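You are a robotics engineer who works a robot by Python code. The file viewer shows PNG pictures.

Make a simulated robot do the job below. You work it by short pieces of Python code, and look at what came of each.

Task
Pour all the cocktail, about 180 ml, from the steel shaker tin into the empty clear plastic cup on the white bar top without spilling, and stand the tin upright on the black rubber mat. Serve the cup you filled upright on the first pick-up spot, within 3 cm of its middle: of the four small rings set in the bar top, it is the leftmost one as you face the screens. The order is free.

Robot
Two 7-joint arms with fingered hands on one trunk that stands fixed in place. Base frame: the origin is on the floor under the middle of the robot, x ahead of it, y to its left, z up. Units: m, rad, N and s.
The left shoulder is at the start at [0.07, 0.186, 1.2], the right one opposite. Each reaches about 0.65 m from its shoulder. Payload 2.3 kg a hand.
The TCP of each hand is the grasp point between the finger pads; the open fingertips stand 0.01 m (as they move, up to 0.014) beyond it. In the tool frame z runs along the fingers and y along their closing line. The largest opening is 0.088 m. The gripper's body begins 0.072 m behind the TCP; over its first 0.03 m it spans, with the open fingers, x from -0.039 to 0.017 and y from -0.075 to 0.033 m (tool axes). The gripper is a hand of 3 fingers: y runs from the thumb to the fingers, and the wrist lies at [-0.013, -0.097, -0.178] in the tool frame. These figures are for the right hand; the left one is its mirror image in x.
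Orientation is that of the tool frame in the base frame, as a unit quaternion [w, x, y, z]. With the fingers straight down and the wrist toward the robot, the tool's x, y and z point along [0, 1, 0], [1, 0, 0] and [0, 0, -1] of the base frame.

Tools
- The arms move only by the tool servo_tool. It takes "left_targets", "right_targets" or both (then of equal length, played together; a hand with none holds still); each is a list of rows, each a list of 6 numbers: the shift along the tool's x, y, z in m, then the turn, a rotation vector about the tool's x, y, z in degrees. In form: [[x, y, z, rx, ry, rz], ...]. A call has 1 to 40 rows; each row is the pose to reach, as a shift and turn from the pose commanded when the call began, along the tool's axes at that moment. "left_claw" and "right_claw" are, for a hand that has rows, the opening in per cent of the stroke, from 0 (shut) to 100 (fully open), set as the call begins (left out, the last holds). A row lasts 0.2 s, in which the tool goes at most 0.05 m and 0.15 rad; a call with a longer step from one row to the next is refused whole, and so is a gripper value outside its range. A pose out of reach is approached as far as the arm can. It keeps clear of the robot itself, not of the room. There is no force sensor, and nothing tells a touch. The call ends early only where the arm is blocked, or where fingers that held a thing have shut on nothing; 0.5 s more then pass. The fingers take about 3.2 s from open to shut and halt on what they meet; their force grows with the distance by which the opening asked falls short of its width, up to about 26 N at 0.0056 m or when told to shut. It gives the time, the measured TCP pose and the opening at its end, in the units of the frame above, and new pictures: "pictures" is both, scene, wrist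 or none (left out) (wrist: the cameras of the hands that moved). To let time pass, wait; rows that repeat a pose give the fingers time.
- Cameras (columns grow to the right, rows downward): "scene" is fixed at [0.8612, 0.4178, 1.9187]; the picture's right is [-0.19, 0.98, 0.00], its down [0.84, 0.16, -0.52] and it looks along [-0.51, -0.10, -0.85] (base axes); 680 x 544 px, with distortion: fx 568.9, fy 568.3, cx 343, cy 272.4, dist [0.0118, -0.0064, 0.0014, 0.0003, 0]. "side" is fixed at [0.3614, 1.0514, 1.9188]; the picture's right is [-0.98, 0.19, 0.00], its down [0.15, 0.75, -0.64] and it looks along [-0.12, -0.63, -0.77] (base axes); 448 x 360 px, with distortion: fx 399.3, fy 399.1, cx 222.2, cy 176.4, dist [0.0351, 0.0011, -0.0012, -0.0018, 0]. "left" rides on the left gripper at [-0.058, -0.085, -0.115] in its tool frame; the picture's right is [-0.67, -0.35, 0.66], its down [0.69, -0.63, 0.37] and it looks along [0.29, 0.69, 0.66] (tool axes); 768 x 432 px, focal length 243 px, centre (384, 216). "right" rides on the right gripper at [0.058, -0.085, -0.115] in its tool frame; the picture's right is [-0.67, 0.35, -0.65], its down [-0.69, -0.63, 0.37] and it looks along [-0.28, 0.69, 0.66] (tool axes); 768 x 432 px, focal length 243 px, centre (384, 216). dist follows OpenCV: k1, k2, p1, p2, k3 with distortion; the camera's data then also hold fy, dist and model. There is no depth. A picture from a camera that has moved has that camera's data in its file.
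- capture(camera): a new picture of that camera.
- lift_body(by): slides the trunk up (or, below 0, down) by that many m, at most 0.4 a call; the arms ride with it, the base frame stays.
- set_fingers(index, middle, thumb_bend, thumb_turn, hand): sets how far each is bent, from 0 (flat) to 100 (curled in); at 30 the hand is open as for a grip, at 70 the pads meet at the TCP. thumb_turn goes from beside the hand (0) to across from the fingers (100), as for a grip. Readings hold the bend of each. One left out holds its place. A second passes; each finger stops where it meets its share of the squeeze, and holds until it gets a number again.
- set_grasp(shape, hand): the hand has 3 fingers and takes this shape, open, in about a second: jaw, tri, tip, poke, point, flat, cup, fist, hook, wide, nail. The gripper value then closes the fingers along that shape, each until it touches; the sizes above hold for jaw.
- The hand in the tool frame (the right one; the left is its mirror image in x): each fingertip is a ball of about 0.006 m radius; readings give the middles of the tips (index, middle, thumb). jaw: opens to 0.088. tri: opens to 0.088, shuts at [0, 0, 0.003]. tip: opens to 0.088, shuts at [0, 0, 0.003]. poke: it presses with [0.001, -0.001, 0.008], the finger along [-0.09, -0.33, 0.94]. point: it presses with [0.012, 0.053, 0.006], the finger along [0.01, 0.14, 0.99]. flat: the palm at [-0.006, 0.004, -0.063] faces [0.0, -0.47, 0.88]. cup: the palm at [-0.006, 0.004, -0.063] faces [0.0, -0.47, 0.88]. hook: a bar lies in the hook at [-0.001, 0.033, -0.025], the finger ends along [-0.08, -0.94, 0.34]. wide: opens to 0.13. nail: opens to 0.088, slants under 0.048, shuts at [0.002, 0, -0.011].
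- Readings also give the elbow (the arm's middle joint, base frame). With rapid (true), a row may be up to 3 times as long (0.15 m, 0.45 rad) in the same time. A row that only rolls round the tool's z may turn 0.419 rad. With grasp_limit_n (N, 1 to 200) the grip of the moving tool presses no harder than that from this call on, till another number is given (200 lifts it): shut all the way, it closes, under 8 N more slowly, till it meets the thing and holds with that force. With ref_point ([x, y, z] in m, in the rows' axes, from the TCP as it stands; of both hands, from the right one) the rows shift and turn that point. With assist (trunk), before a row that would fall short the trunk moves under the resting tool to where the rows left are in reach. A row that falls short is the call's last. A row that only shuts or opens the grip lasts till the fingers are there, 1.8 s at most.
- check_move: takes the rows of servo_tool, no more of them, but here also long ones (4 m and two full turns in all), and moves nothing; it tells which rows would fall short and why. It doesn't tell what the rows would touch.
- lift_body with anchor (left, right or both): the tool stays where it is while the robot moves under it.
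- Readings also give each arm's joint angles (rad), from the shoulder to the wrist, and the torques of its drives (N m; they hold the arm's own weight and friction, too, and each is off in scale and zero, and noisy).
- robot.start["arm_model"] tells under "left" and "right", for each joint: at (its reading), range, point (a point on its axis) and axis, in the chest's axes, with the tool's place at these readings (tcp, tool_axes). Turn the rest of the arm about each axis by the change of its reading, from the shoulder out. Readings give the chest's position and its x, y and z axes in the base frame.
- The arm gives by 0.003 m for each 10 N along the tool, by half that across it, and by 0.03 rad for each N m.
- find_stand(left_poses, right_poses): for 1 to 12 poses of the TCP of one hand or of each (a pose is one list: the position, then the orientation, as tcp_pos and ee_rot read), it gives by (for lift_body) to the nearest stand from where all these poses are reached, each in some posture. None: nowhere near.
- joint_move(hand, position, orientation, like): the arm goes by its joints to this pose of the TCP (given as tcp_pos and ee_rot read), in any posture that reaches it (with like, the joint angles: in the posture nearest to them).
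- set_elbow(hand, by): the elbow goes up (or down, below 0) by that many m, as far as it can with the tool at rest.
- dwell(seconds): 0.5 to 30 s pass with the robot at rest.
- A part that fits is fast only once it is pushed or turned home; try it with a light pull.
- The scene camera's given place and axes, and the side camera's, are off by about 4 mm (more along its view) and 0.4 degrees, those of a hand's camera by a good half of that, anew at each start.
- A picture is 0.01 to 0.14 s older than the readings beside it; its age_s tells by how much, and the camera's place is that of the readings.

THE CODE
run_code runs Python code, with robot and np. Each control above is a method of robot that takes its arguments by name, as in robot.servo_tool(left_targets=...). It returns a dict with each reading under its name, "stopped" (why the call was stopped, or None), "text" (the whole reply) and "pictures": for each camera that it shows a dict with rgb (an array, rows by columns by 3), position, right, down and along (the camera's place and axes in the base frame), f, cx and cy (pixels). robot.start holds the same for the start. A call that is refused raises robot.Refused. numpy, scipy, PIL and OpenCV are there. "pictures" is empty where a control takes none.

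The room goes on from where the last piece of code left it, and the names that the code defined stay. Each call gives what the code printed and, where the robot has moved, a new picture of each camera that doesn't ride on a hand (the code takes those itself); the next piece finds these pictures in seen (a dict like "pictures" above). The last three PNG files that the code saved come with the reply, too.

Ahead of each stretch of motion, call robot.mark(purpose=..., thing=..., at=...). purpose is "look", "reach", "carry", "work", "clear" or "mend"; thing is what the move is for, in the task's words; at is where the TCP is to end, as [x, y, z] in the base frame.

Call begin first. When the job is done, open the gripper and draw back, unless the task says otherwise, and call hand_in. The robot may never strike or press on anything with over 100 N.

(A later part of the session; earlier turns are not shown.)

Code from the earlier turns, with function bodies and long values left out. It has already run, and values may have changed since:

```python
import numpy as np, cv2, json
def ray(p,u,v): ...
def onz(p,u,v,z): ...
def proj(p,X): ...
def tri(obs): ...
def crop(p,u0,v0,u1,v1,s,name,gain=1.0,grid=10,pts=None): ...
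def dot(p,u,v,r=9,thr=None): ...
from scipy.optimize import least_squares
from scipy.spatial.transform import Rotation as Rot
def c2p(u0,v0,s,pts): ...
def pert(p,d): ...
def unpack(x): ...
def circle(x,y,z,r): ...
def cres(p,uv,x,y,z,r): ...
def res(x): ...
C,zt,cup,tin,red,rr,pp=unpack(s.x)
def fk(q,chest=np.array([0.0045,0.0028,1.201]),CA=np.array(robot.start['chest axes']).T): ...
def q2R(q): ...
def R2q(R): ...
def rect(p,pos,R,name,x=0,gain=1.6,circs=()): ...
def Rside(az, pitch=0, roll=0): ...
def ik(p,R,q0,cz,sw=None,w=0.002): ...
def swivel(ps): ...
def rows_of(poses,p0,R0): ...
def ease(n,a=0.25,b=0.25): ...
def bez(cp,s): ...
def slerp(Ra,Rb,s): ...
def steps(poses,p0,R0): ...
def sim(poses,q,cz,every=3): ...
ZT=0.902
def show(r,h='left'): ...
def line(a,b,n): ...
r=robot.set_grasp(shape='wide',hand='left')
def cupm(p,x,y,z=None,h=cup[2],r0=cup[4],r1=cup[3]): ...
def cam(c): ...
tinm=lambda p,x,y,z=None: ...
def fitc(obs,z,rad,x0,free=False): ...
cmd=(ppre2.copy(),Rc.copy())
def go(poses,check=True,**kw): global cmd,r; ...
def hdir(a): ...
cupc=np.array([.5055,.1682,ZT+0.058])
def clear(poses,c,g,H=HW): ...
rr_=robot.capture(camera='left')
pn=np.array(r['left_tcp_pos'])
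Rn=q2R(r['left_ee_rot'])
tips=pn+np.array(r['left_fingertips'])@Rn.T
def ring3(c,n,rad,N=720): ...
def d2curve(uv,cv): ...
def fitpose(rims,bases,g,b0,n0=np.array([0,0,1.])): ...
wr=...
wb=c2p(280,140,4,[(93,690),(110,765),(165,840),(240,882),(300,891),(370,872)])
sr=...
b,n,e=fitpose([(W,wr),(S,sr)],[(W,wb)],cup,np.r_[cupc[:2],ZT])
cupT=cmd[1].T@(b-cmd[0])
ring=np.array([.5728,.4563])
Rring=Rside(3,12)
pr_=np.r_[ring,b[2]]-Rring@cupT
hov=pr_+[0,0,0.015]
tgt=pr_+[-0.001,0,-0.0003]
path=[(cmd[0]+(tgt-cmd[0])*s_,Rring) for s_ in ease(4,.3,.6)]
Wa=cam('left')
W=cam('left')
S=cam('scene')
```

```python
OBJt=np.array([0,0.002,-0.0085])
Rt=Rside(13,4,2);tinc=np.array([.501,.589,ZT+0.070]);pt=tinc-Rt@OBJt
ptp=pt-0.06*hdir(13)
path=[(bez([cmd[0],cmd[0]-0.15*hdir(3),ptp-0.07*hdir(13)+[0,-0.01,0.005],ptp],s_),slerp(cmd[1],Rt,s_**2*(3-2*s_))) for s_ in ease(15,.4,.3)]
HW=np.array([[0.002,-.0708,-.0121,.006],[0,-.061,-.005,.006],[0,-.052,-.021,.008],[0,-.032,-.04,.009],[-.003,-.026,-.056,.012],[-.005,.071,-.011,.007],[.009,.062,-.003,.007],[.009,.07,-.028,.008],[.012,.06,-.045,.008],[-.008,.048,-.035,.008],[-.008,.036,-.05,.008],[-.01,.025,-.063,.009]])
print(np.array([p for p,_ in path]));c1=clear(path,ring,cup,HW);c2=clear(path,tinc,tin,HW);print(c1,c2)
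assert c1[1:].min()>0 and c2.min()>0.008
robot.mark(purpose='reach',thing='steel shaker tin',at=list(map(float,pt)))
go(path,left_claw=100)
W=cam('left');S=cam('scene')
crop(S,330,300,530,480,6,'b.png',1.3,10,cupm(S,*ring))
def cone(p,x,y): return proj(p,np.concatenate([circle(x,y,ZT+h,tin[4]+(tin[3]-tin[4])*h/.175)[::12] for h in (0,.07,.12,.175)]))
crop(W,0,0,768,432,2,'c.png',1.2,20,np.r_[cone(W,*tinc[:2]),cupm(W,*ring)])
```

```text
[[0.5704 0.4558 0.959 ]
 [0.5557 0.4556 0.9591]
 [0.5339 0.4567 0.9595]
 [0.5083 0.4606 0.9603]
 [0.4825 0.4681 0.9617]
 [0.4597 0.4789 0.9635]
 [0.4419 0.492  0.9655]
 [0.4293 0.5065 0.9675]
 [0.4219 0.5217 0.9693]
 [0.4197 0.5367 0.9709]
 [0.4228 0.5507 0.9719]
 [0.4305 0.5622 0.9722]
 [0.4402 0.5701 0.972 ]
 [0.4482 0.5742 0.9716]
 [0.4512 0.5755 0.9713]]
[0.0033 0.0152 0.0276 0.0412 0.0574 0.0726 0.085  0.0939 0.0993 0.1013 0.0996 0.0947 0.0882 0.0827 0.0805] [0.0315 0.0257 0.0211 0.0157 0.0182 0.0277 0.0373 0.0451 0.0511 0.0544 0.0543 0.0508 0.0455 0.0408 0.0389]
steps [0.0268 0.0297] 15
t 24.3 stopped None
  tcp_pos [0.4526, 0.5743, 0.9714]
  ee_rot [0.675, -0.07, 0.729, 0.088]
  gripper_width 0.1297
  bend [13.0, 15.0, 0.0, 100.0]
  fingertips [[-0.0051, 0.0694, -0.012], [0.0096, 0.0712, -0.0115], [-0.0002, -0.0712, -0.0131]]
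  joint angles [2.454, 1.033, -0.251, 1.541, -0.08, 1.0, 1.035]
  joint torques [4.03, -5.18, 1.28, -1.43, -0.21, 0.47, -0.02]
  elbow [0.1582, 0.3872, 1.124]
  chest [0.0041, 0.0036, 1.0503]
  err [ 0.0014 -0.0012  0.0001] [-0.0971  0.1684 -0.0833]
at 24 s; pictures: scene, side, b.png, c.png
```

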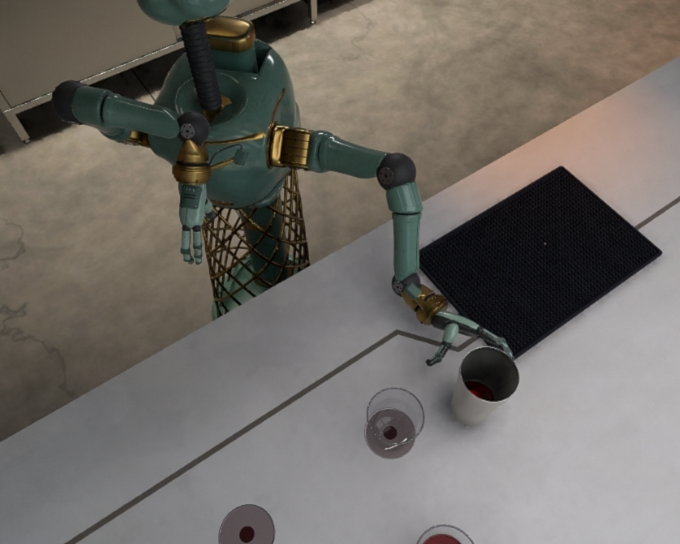

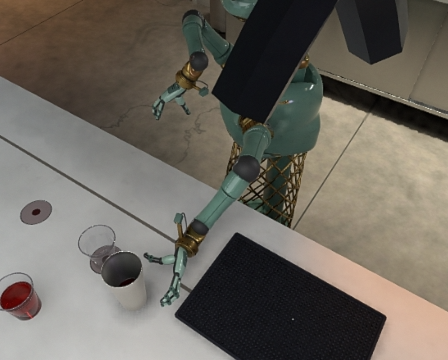

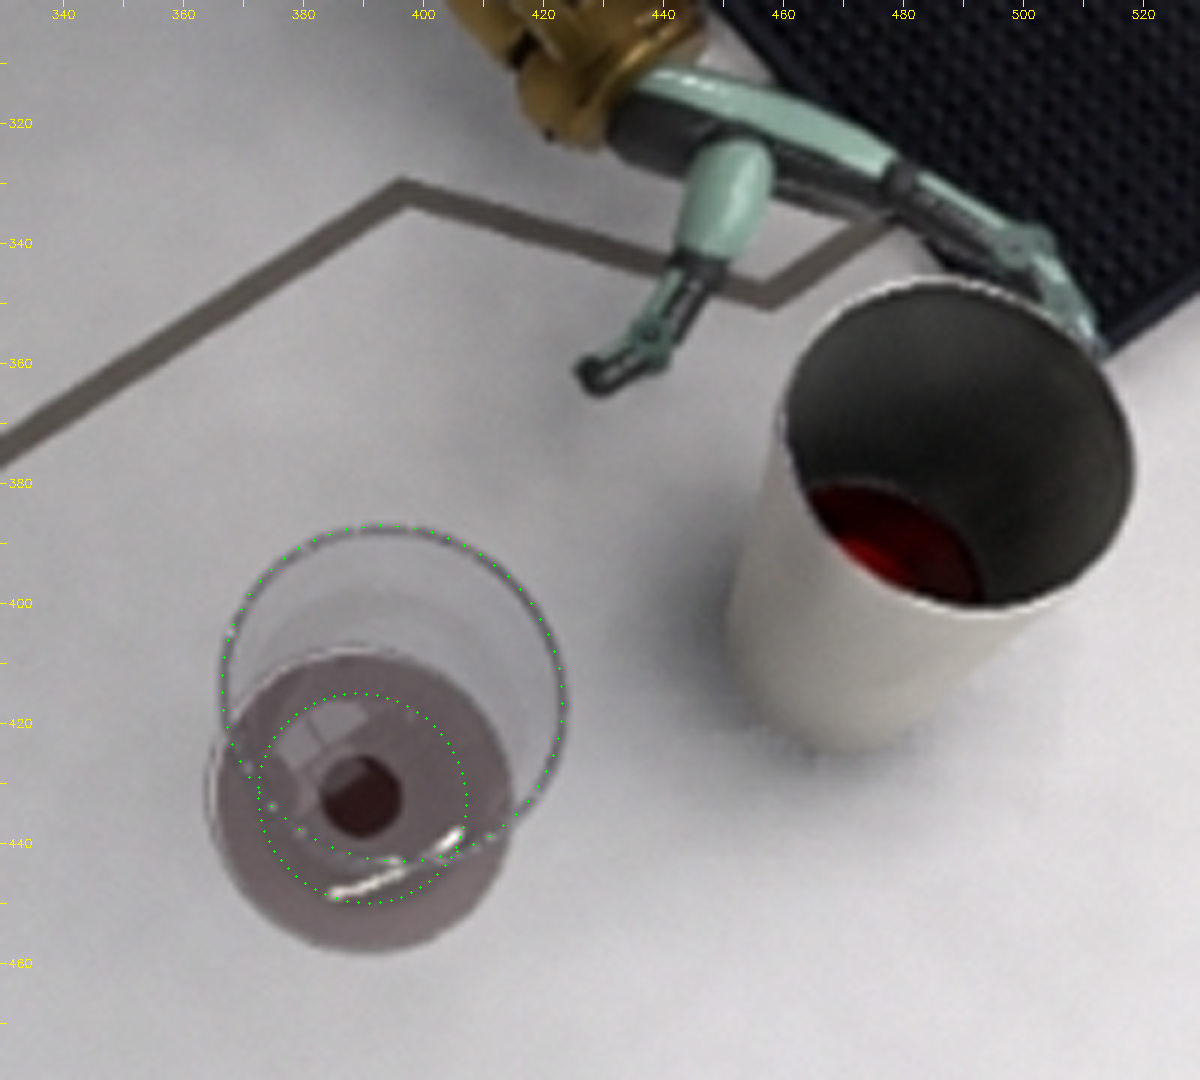

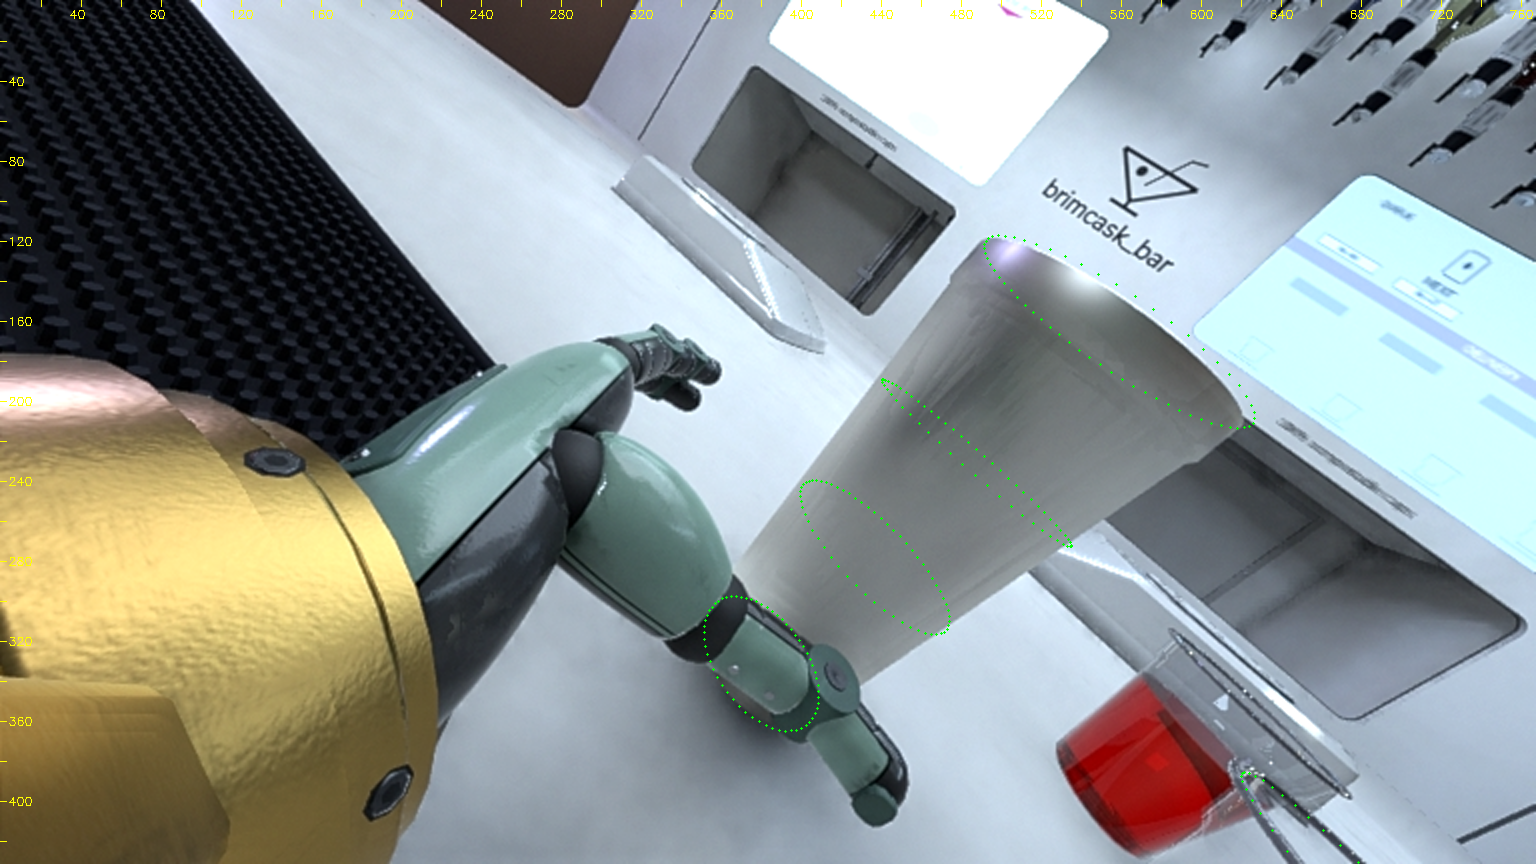

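```python
Wpre=W
tin[2]=0.173
tinc=np.array([.5008,.5895,ZT+0.070]);pt=tinc-Rt@OBJt-[0.001,0,0]
path=[(cmd[0]+(pt-cmd[0])*s_,Rt) for s_ in ease(7,.3,.6)]
print(clear(path,tinc,tin,HW),clear(path,ring,cup,HW))
go(path)
W0=cam('left')
go([cmd,cmd],check=False,left_claw=0,grasp_limit_n=200)
W=cam('left');S=cam('scene')
def cone(p,x,y): return proj(p,np.concatenate([circle(x,y,ZT+h,tin[4]+(tin[3]-tin[4])*h/.173)[::12] for h in (0,.07,.12,.173)]))
crop(S,330,300,530,480,6,'b.png',1.3,10,cupm(S,*ring))
crop(cam('side'),70,210,200,330,8,'a.png',1.2,10)
crop(W,0,0,768,432,2,'c.png',1.2,20,np.r_[cone(W,*tinc[:2]),cupm(W,*ring)])
```

```text
[0.0354 0.029  0.0231 0.0161 0.008  0.003  0.0013] [0.0769 0.0683 0.0591 0.0509 0.0447 0.041  0.0398]
steps [0.0125 0.    ] 7
t 26.0 stopped None
  tcp_pos [0.5086, 0.5903, 0.971]
  ee_rot [0.675, -0.07, 0.729, 0.088]
  gripper_width 0.1297
  bend [13.0, 15.0, 0.0, 100.0]
  fingertips [[-0.0051, 0.0694, -0.012], [0.0096, 0.0712, -0.0115], [-0.0002, -0.0712, -0.0131]]
  joint angles [2.068, 0.915, 0.019, 1.131, 0.054, 0.791, 1.058]
  joint torques [5.23, -3.05, 0.72, -1.79, -0.14, 0.57, -0.05]
  elbow [0.2049, 0.3682, 1.0984]
  chest [0.0051, 0.003, 1.0502]
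  err [ 0.0001  0.0008 -0.0003] [-0.0971  0.1684 -0.0833]
steps [0. 0.] 2
t 29.4 stopped None
  tcp_pos [0.509, 0.5906, 0.971]
  ee_rot [0.676, -0.07, 0.728, 0.089]
  gripper_width 0.072
  bend [39.0, 44.0, 35.0, 98.0]
  fingertips [[-0.0036, 0.0376, 0.0052], [0.0088, 0.0346, 0.0036], [-0.0002, -0.0451, 0.0029]]
  joint angles [2.063, 0.915, 0.023, 1.126, 0.051, 0.791, 1.061]
  joint torques [5.38, -2.49, 0.61, -1.85, -0.05, 0.61, -0.03]
  elbow [0.2011, 0.3679, 1.0982]
  chest [0.0053, 0.0029, 1.0502]
  err [ 0.0005  0.0011 -0.0003] [ 0.0045  0.0155 -0.008 ]
at 29 s; pictures: scene, side, b.png, a.png, c.png
```

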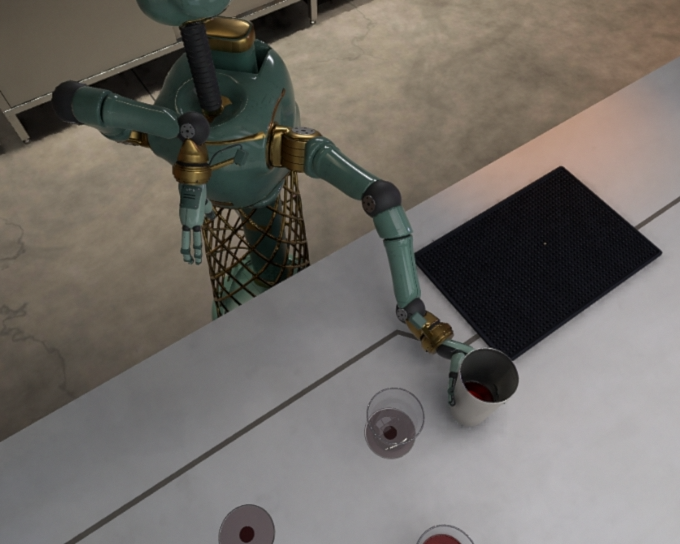

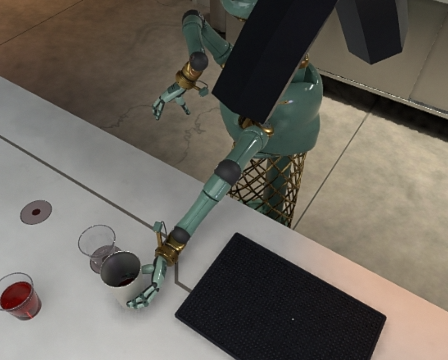

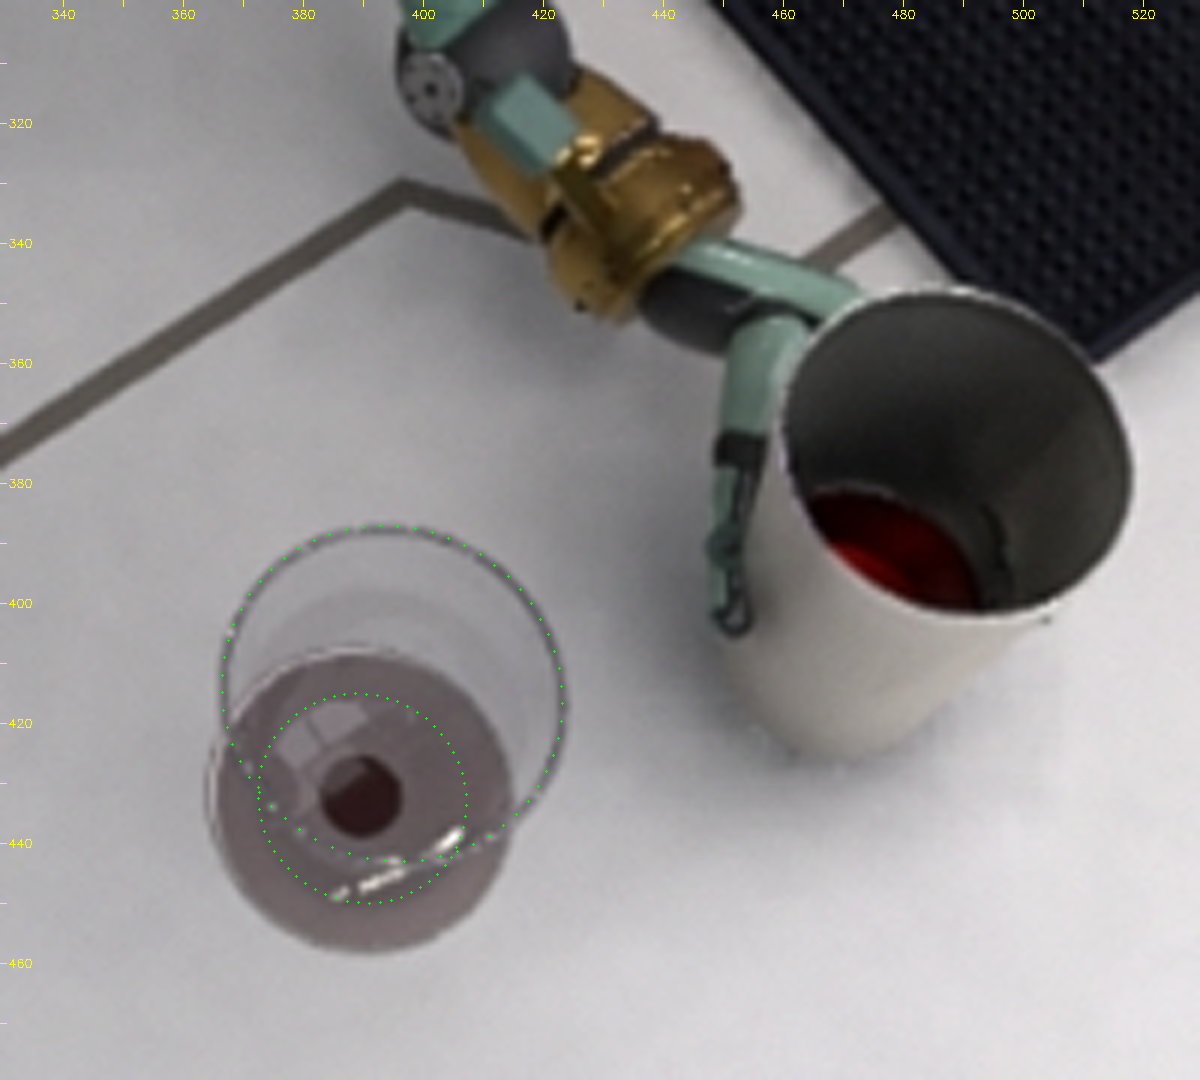

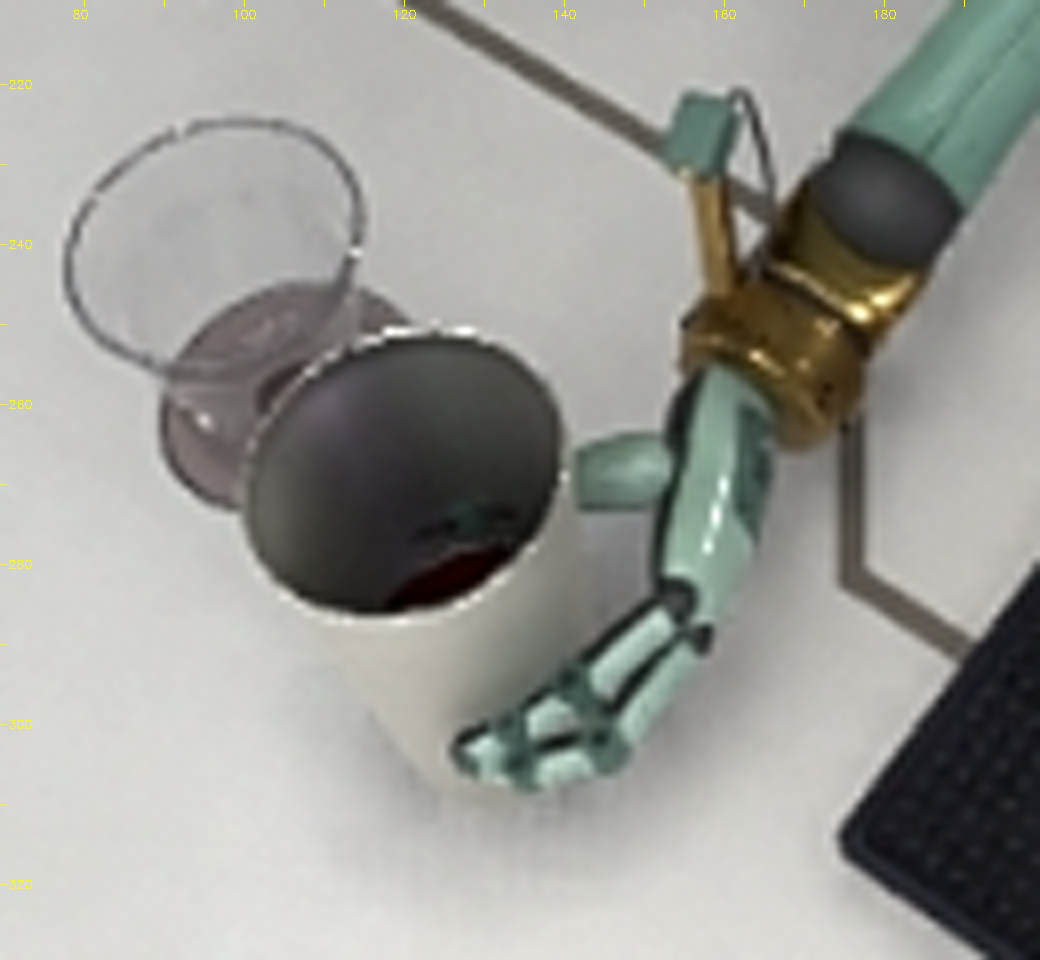

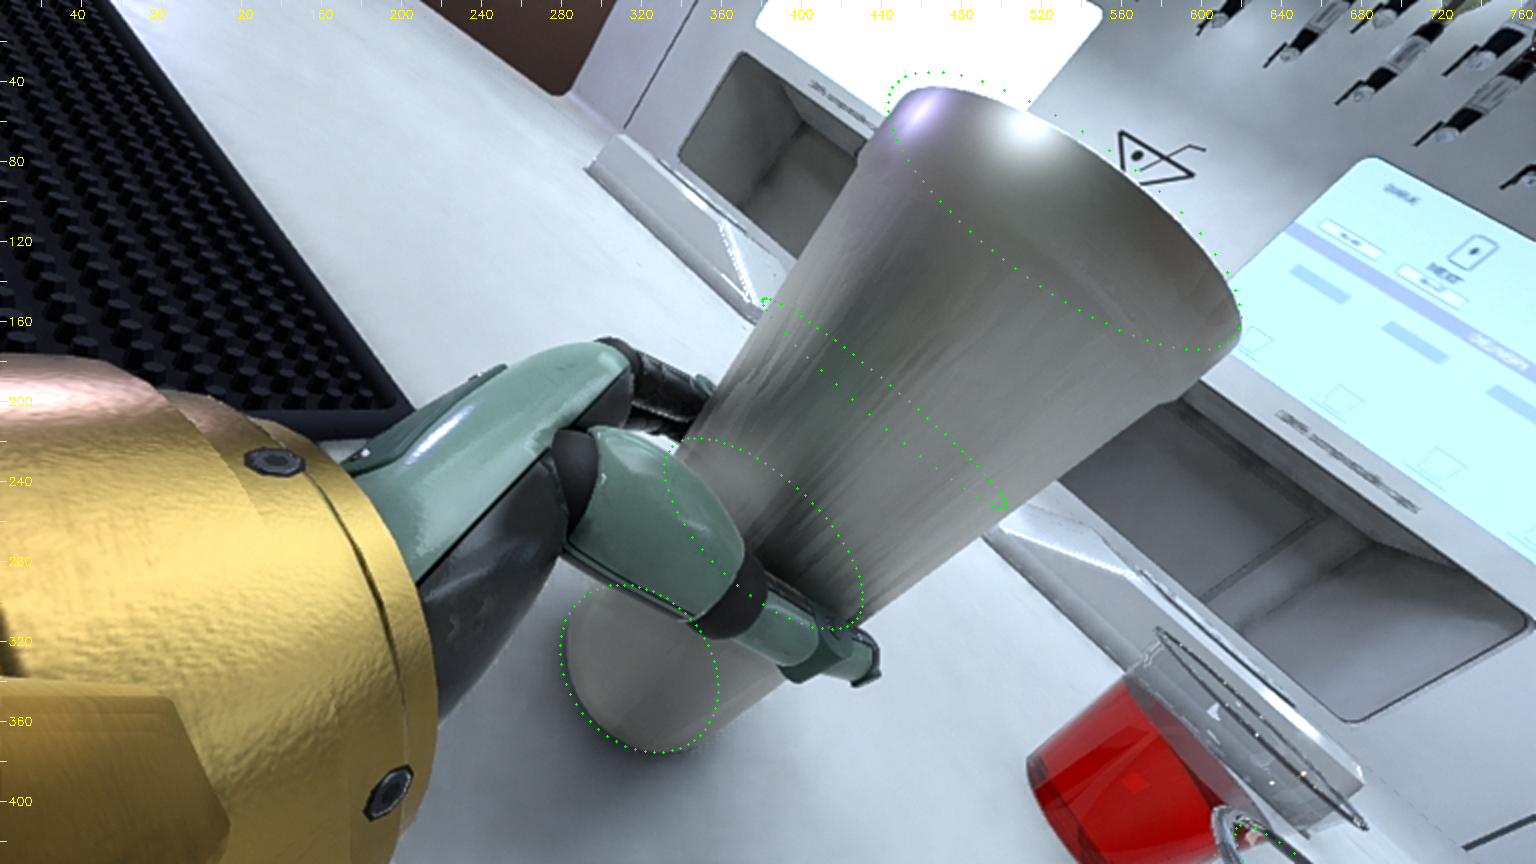

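```python
def vol(thd,H=0.171,r0=0.0292,r1=0.044):
    t=np.radians(thd);z=np.linspace(0,H,600);rad=r0+(r1-r0)*z/H
    d=r1-(H-z)/np.tan(t);c=np.clip(d/rad,-1,1)
    return np.trapezoid(rad**2*(np.arccos(c)-c*np.sqrt(1-c*c)),z)*1e6
print([(t,round(vol(t))) for t in range(50,88,3)])
Wg=W
trim=c2p(0,0,2,[(905,97),(940,87),(985,94),(1030,110),(1090,145),(1150,195),(1200,248),(1230,290),(1240,325)])
tbase=c2p(0,0,2,[(567,640),(575,690),(610,735),(660,751),(700,742)])
srim=c2p(330,300,6,[(945,286),(1040,314),(1108,385),(1133,475),(1095,572),(985,619),(880,590),(808,520),(781,430),(800,360),(860,305)])
b,n,e=fitpose([(W,trim),(S,srim)],[(W,tbase)],tin,np.r_[tinc[:2],ZT]);print(b,n,e)
b0=np.r_[b[:2]+n[:2]*0.07,ZT];grip=(cmd[0].copy(),cmd[1].copy())
tinB=Rt.T@(b0-cmd[0]);tinN=Rt.T@np.array([0,0,1.])
pa=38;ax=hdir(pa);dp=hdir(pa-90);cupx=np.array([.572,.4557,ZT+0.106])
def pourpose(t,lip):
    Rw=Rot.from_rotvec(ax*np.radians(t)).as_matrix();R=Rw@Rt
    n=R@tinN;d=np.array([0,0,-1.])+n*n[2] if t>20 else Rw@dp;d/=np.linalg.norm(d)
    return (lip-d*tin[3]-n*tin[2]-R@tinB,R)
def tinpts(p,R):
    n=R@tinN;return np.concatenate([ring3(p+R@tinB+n*h,n,tin[4]+(tin[3]-tin[4])*h/tin[2],60) for h in np.linspace(0,tin[2],45)])
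rimp=ring3(cupx,np.array([0,0,1.]),.047,90)
def cl2(poses):
    return np.array([[np.linalg.norm(T[:,None]-rimp[None],axis=2).min(),T[:,2].min()-ZT] for T in (tinpts(*x) for x in poses)])
lip0=b0+dp*tin[3]+[0,0,tin[2]];lip50=cupx-dp*0.028+[0,0,0.04]
p50,R50=pourpose(50,lip50)
path=[]
for s_ in ease(18,.25,.35):
    u=np.clip((s_-0.08)/0.92,0,1);t=50*(u**1.4)
    path.append((bez([cmd[0],cmd[0]+[0,0,.05],p50+[0,0,.002],p50],s_),Rot.from_rotvec(ax*np.radians(t)).as_matrix()@Rt))
c=cl2(path);print(np.c_[[p for p,_ in path],c]);assert c[:,0].min()>0.015 and c[:,1].min()>0
fut=[pourpose(t,cupx-dp*0.016+[0,0,0.022]) for t in (70,90,112)]
chk=robot.check_move(left_targets=rows_of(path+fut,*cmd))['text'];print(chk);assert 'every row' in chk
robot.mark(purpose='work',thing='pour the cocktail from the steel shaker tin into the clear plastic cup',at=list(map(float,fut[-1][0])))
go(path)
W=cam('left');S=cam('scene');Dd=cam('side')
def tinov(p):
    n=cmd[1]@tinN;b=cmd[0]+cmd[1]@tinB
    return proj(p,np.r_[ring3(b,n,tin[4],60),ring3(b+n*tin[2],n,tin[3],60),ring3(cupx,np.array([0,0,1.]),.046,60)])
crop(S,340,330,530,480,6,'b.png',1.3,10,tinov(S))
crop(Dd,70,200,200,330,8,'a.png',1.2,10,tinov(Dd))
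crop(W,0,0,768,432,2,'c.png',1.2,20,np.r_[tinov(W),trim,tbase])
```

```text
[(50, 454), (53, 428), (56, 399), (59, 366), (62, 328), (65, 286), (68, 236), (71, 183), (74, 131), (77, 84), (80, 42), (83, 11), (86, 0)]
[0.5028 0.5898 0.9017] [0.0069 0.0021 1.    ] 0.6884965244555652
[[0.5085 0.5894 0.9732 0.0642 0.0018]
 [0.5084 0.5893 0.9781 0.0646 0.0068]
 [0.508  0.5887 0.9849 0.0647 0.0135]
 [0.5073 0.5875 0.9921 0.0639 0.0199]
 [0.5062 0.5858 0.9984 0.0626 0.0253]
 [0.5048 0.5836 1.0035 0.0611 0.0294]
 [0.5032 0.5811 1.0074 0.0593 0.0324]
 [0.5016 0.5785 1.0104 0.0571 0.0346]
 [0.4998 0.5758 1.0125 0.0545 0.0363]
 [0.4981 0.5731 1.0138 0.0514 0.0375]
 [0.4965 0.5705 1.0145 0.0477 0.0385]
 [0.4951 0.5683 1.0147 0.0433 0.0396]
 [0.4939 0.5664 1.0146 0.0385 0.0407]
 [0.4931 0.565  1.0143 0.0335 0.0421]
 [0.4926 0.5643 1.0139 0.0289 0.0436]
 [0.4924 0.5639 1.0136 0.0252 0.045 ]
 [0.4923 0.5639 1.0135 0.0228 0.046 ]
 [0.4923 0.5639 1.0134 0.0219 0.0464]]
every row is in reach
left fingertips at the last pose, as now bent (base frame): [[0.542, 0.534, 1.135], [0.532, 0.542, 1.139], [0.492, 0.538, 1.069]]
steps [0.0073 0.0823] 18
t 33.5 stopped None
  tcp_pos [0.4928, 0.5642, 1.0131]
  ee_rot [0.445, 0.185, 0.807, 0.34]
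  gripper_width 0.0796
  bend [40.0, 44.0, 35.0, 98.0]
  fingertips [[-0.006, 0.038, 0.0047], [0.0088, 0.0346, 0.0036], [0.0002, -0.0453, 0.0021]]
  joint angles [2.323, 0.663, -0.422, 1.449, 0.058, 1.023, 0.52]
  joint torques [6.62, -4.22, 0.06, -3.08, -0.15, 1.28, 0.16]
  elbow [0.2133, 0.334, 1.1529]
  chest [0.0056, 0.0056, 1.0505]
  err [ 0.0005  0.0003 -0.0003] [-0.1155  0.2449  0.0013]
at 33 s; pictures: scene, side, b.png, a.png, c.png
```

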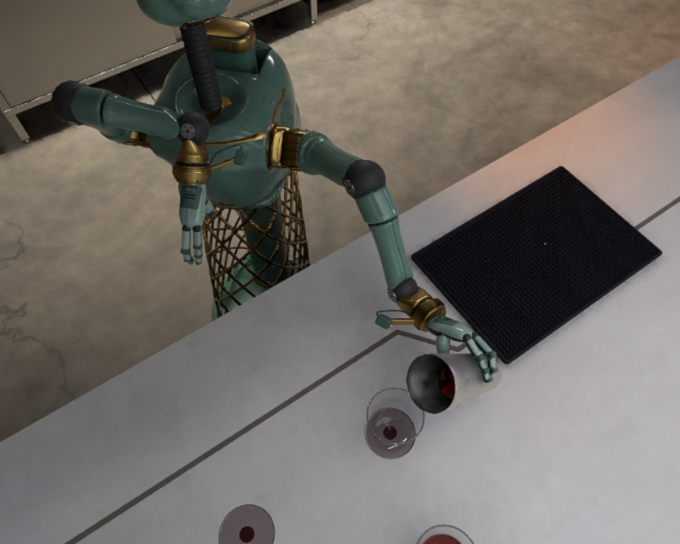

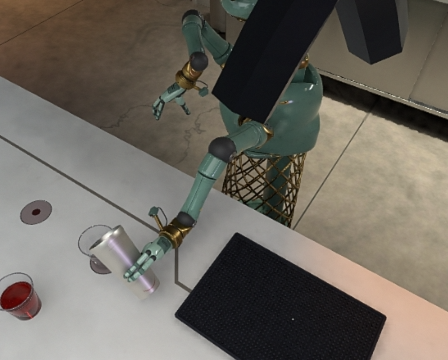

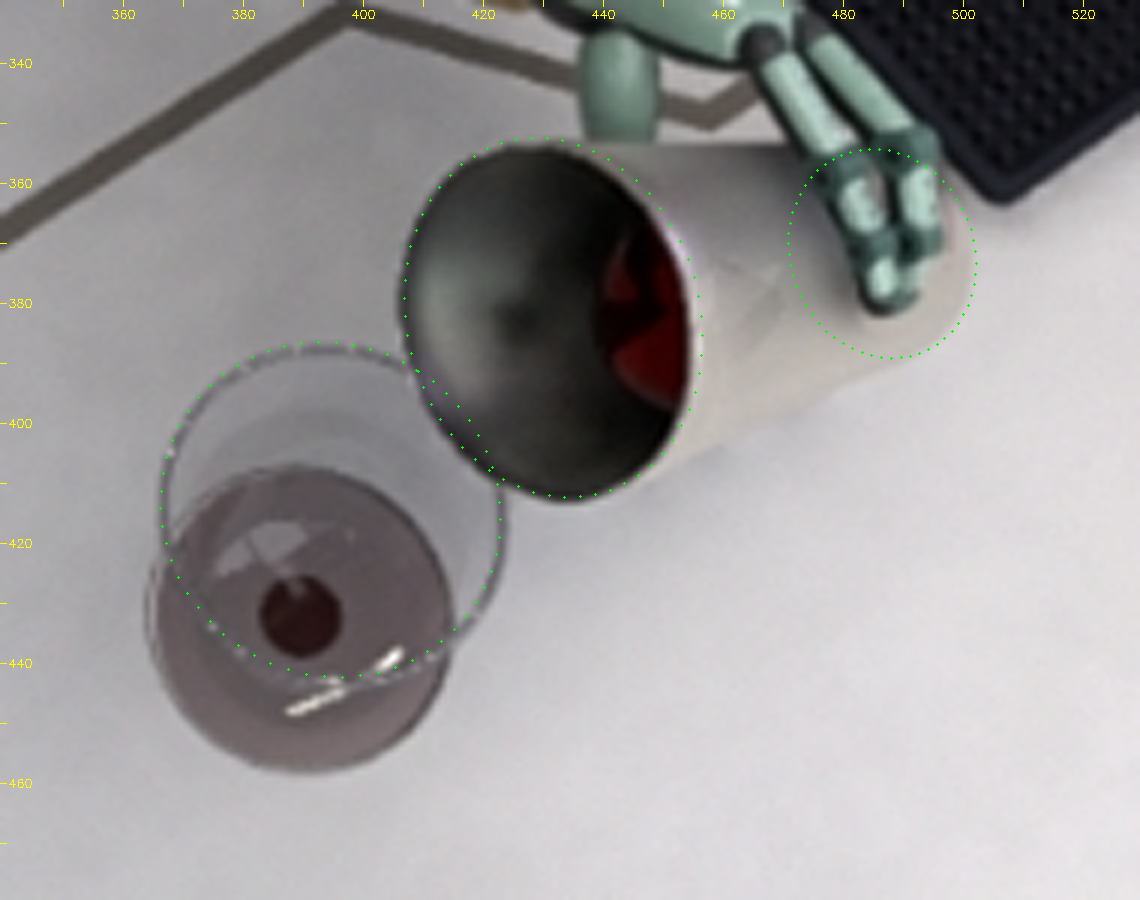

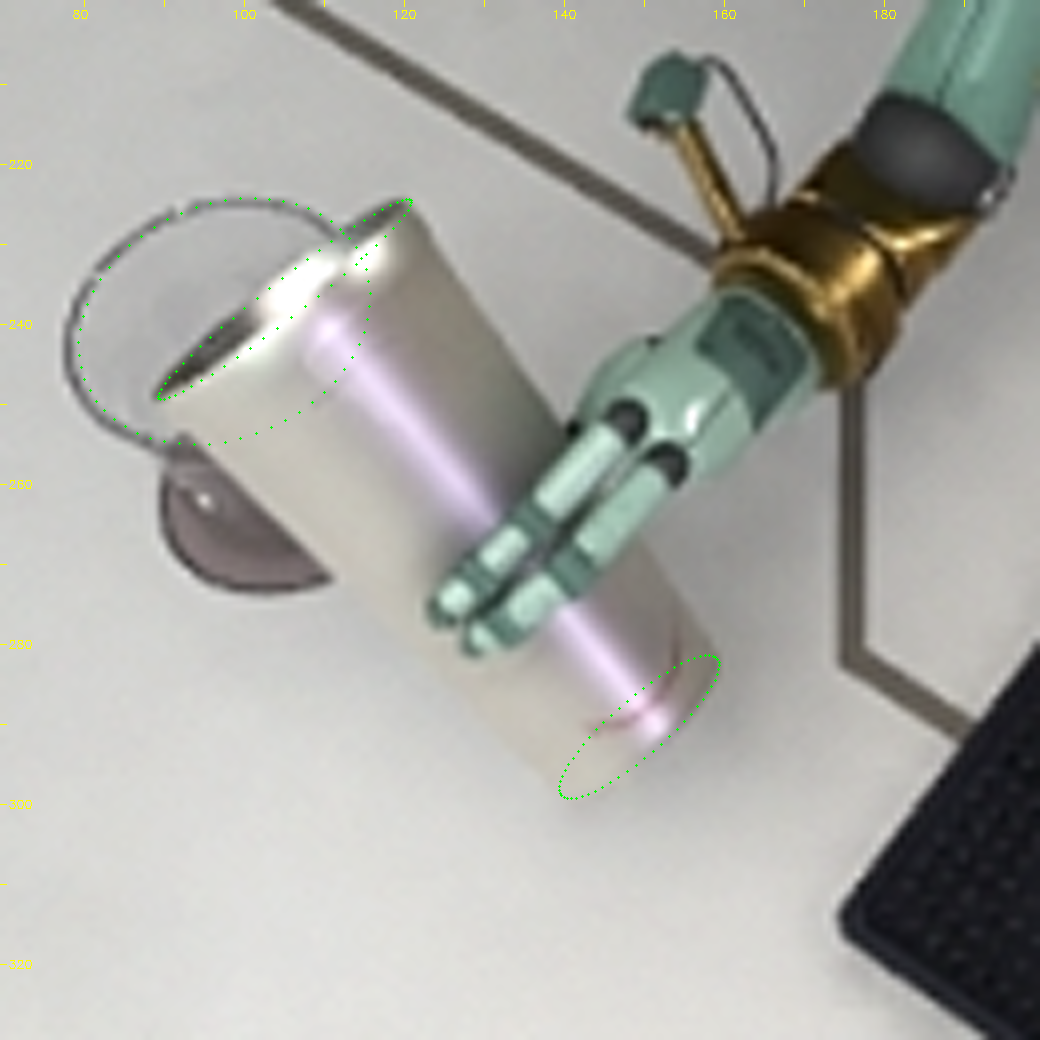

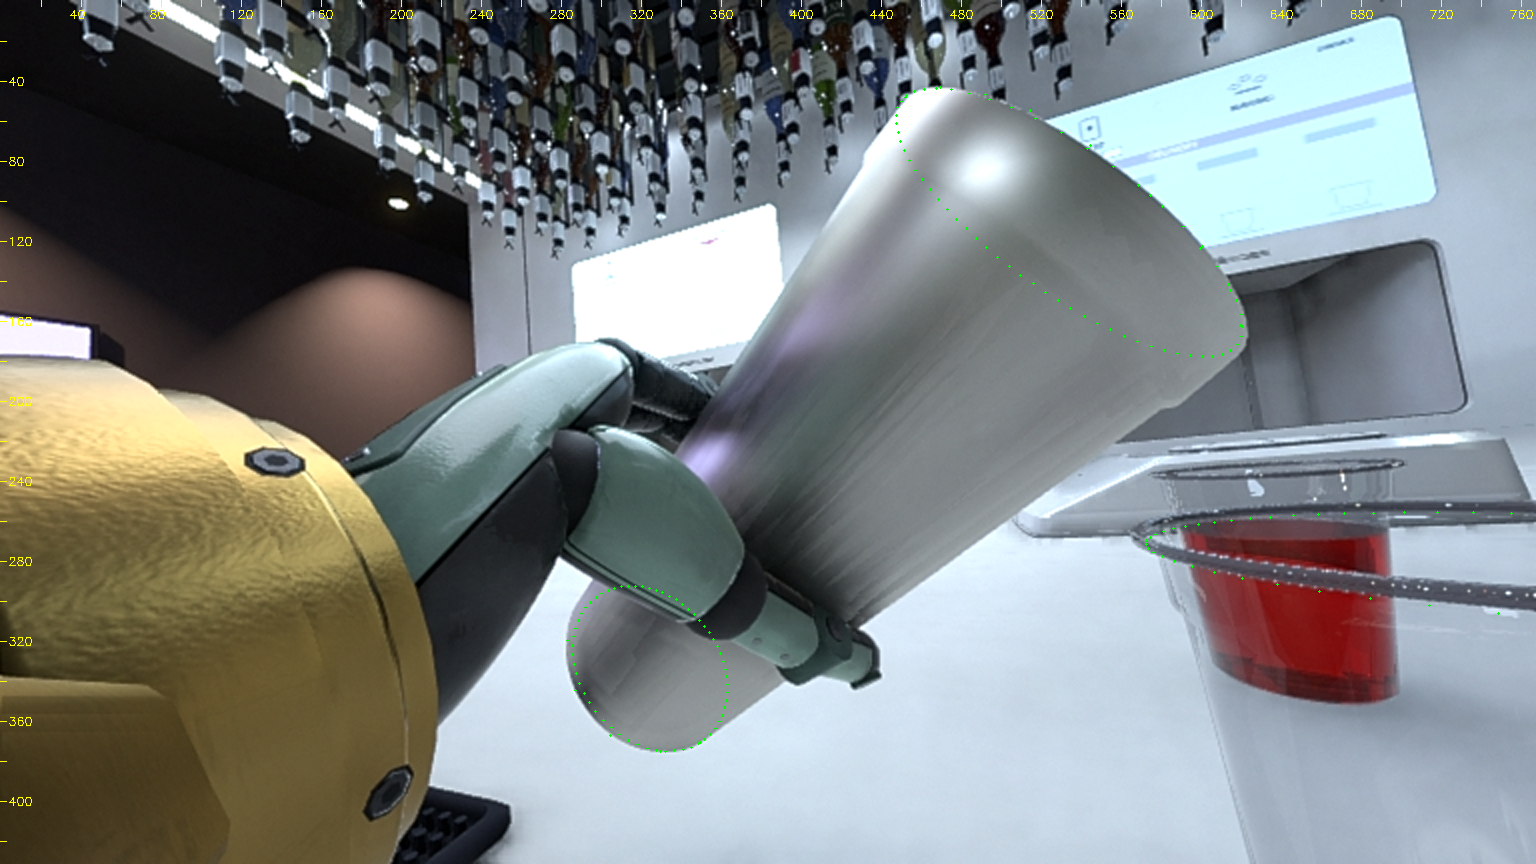

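```python
from scipy.interpolate import PchipInterpolator as Pc
cupx0=cupx.copy();cupx=np.array([.573,.4567,1.009]);rimp=ring3(cupx,np.array([0,0,1.]),.047,90)
dth=np.r_[1,2.5,3.5,3.5,3,2.2,1.5,1.0,np.full(21,0.8),1.0,1.3,1.7,2.2,2.7,3,3,2.8,2.3,1.5,0.6];ths=50+np.cumsum(dth);print(len(ths),ths)
lipf=Pc([50,68,87,108],np.array([lip50,cupx-dp*.017+[0,0,.025],cupx-dp*.015+[0,0,.02],cupx-dp*.012+[0,0,.02]]))
path=[pourpose(t,lipf(t)) for t in ths]
c=cl2(path);print(c[:,0]);assert c[:,0].min()>0.012
go(path)
W=cam('left');S=cam('scene');Dd=cam('side')
crop(S,340,310,530,480,6,'b.png',1.3,10,tinov(S))
crop(Dd,60,190,200,330,7,'a.png',1.2,10)
crop(W,0,0,768,432,2,'c.png',1.2,20,np.r_[tinov(W)])
```

```text
40 [ 51.   53.5  57.   60.5  63.5  65.7  67.2  68.2  69.   69.8  70.6  71.4  72.2  73.   73.8  74.6  75.4  76.2  77.   77.8  78.6  79.4  80.2  81.
  81.8  82.6  83.4  84.2  85.   86.   87.3  89.   91.2  93.9  96.9  99.9 102.7 105.  106.5 107.1]
[0.0204 0.0188 0.017  0.0157 0.015  0.015  0.015  0.0152 0.0154 0.0156 0.0157 0.0159 0.016  0.0162 0.0164 0.0166 0.0168 0.017  0.0173 0.0175 0.0178
 0.018  0.0182 0.0185 0.0188 0.0191 0.0194 0.0197 0.0201 0.0206 0.0213 0.0222 0.0235 0.025  0.0265 0.028  0.0295 0.0307 0.0314 0.0317]
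steps [0.0061 0.0611] 40
t 41.8 stopped None
  tcp_pos [0.5144, 0.5379, 1.0981]
  ee_rot [0.085, 0.429, 0.713, 0.548]
  gripper_width 0.0711
  bend [40.0, 43.0, 35.0, 98.0]
  fingertips [[-0.0038, 0.0381, 0.0051], [0.0088, 0.0346, 0.0036], [-0.0002, -0.0434, 0.0025]]
  joint angles [2.347, 0.265, -0.778, 1.443, -0.017, 0.862, 0.035]
  joint torques [5.8, -3.68, -1.35, -2.6, 0.43, 0.88, 0.06]
  elbow [0.2352, 0.2645, 1.1908]
  chest [0.0056, 0.0028, 1.0497]
  err [-0.0007  0.0009 -0.0013] [-0.2028 -0.004   0.2971]
at 42 s; pictures: scene, side, b.png, a.png, c.png
```

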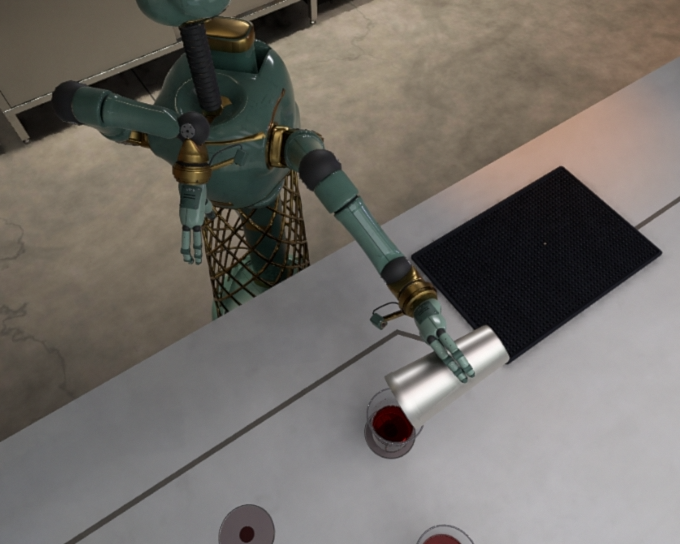

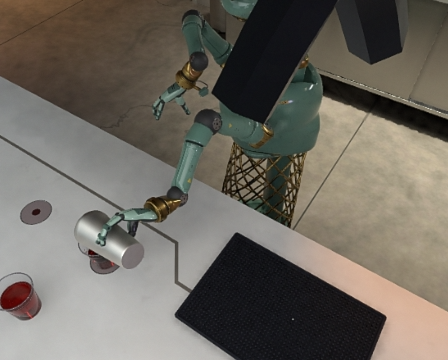

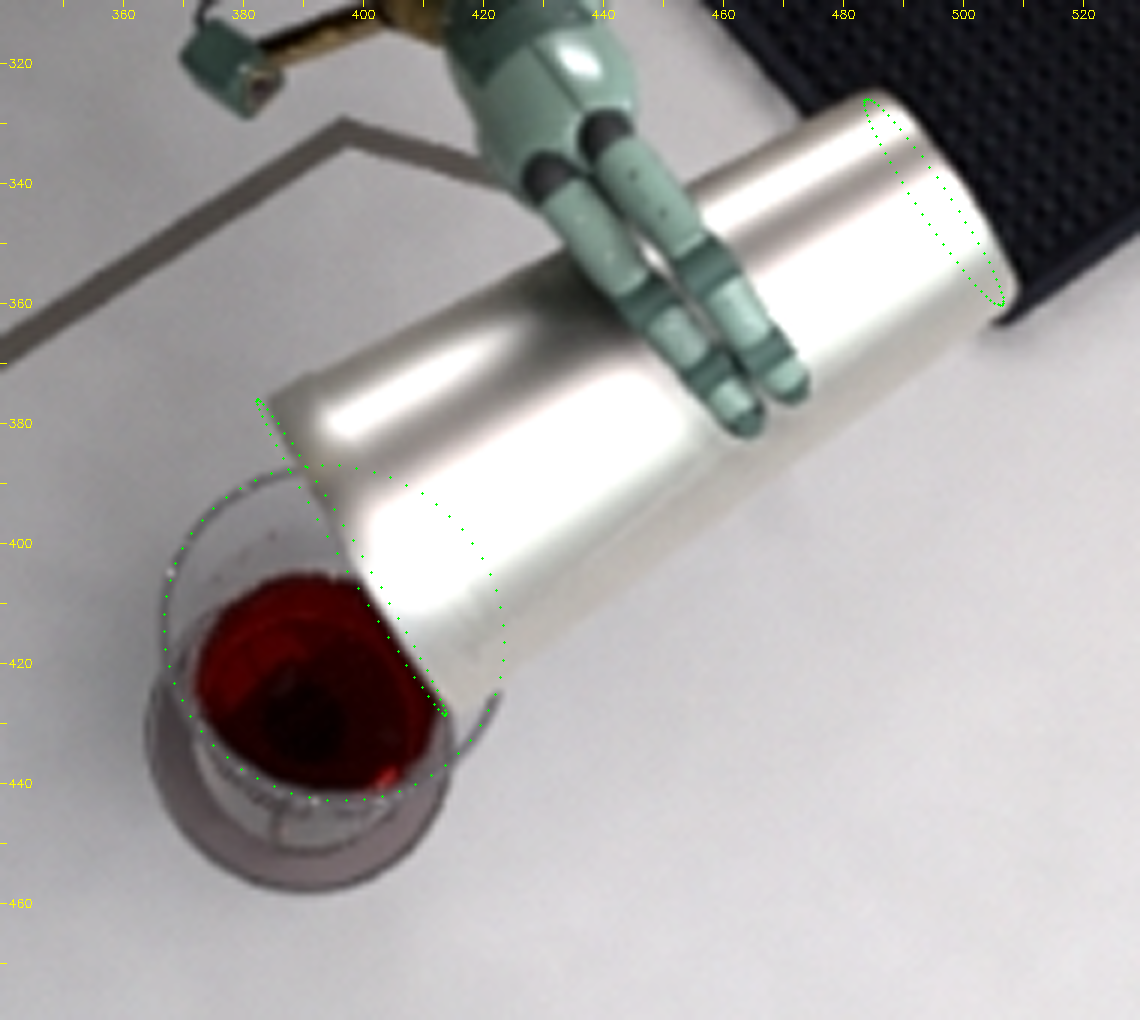

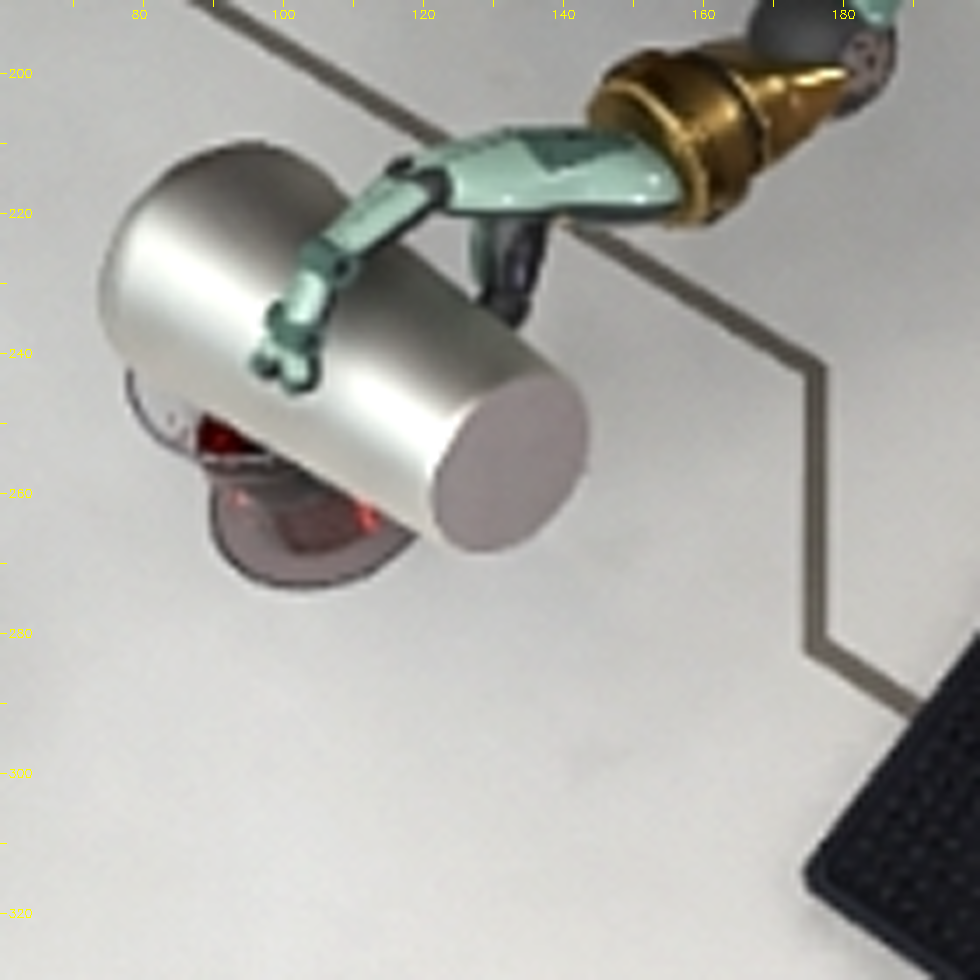

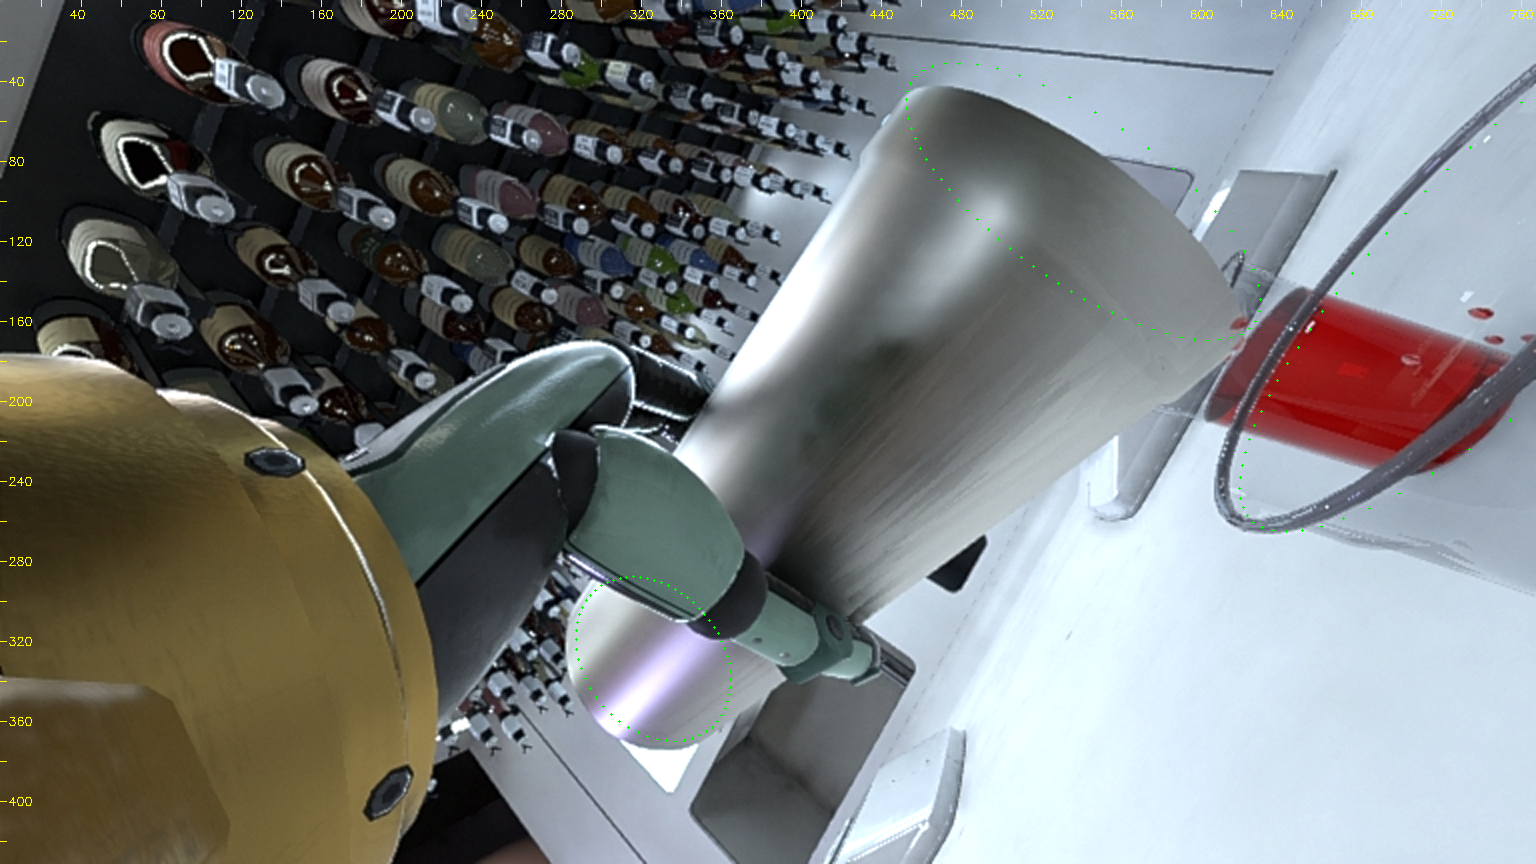

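```python
r=robot.dwell(seconds=2.0)
W=cam('left')
crop(W,560,80,768,280,5,'c.png',1.0,20)
crop(Wa,80,70,160,130,12,'a.png',2.5,10)
crop(Wg,130,170,220,230,12,'b.png',2.5,10)
```

```text
at 44 s; pictures: scene, side, c.png, a.png, b.png
```

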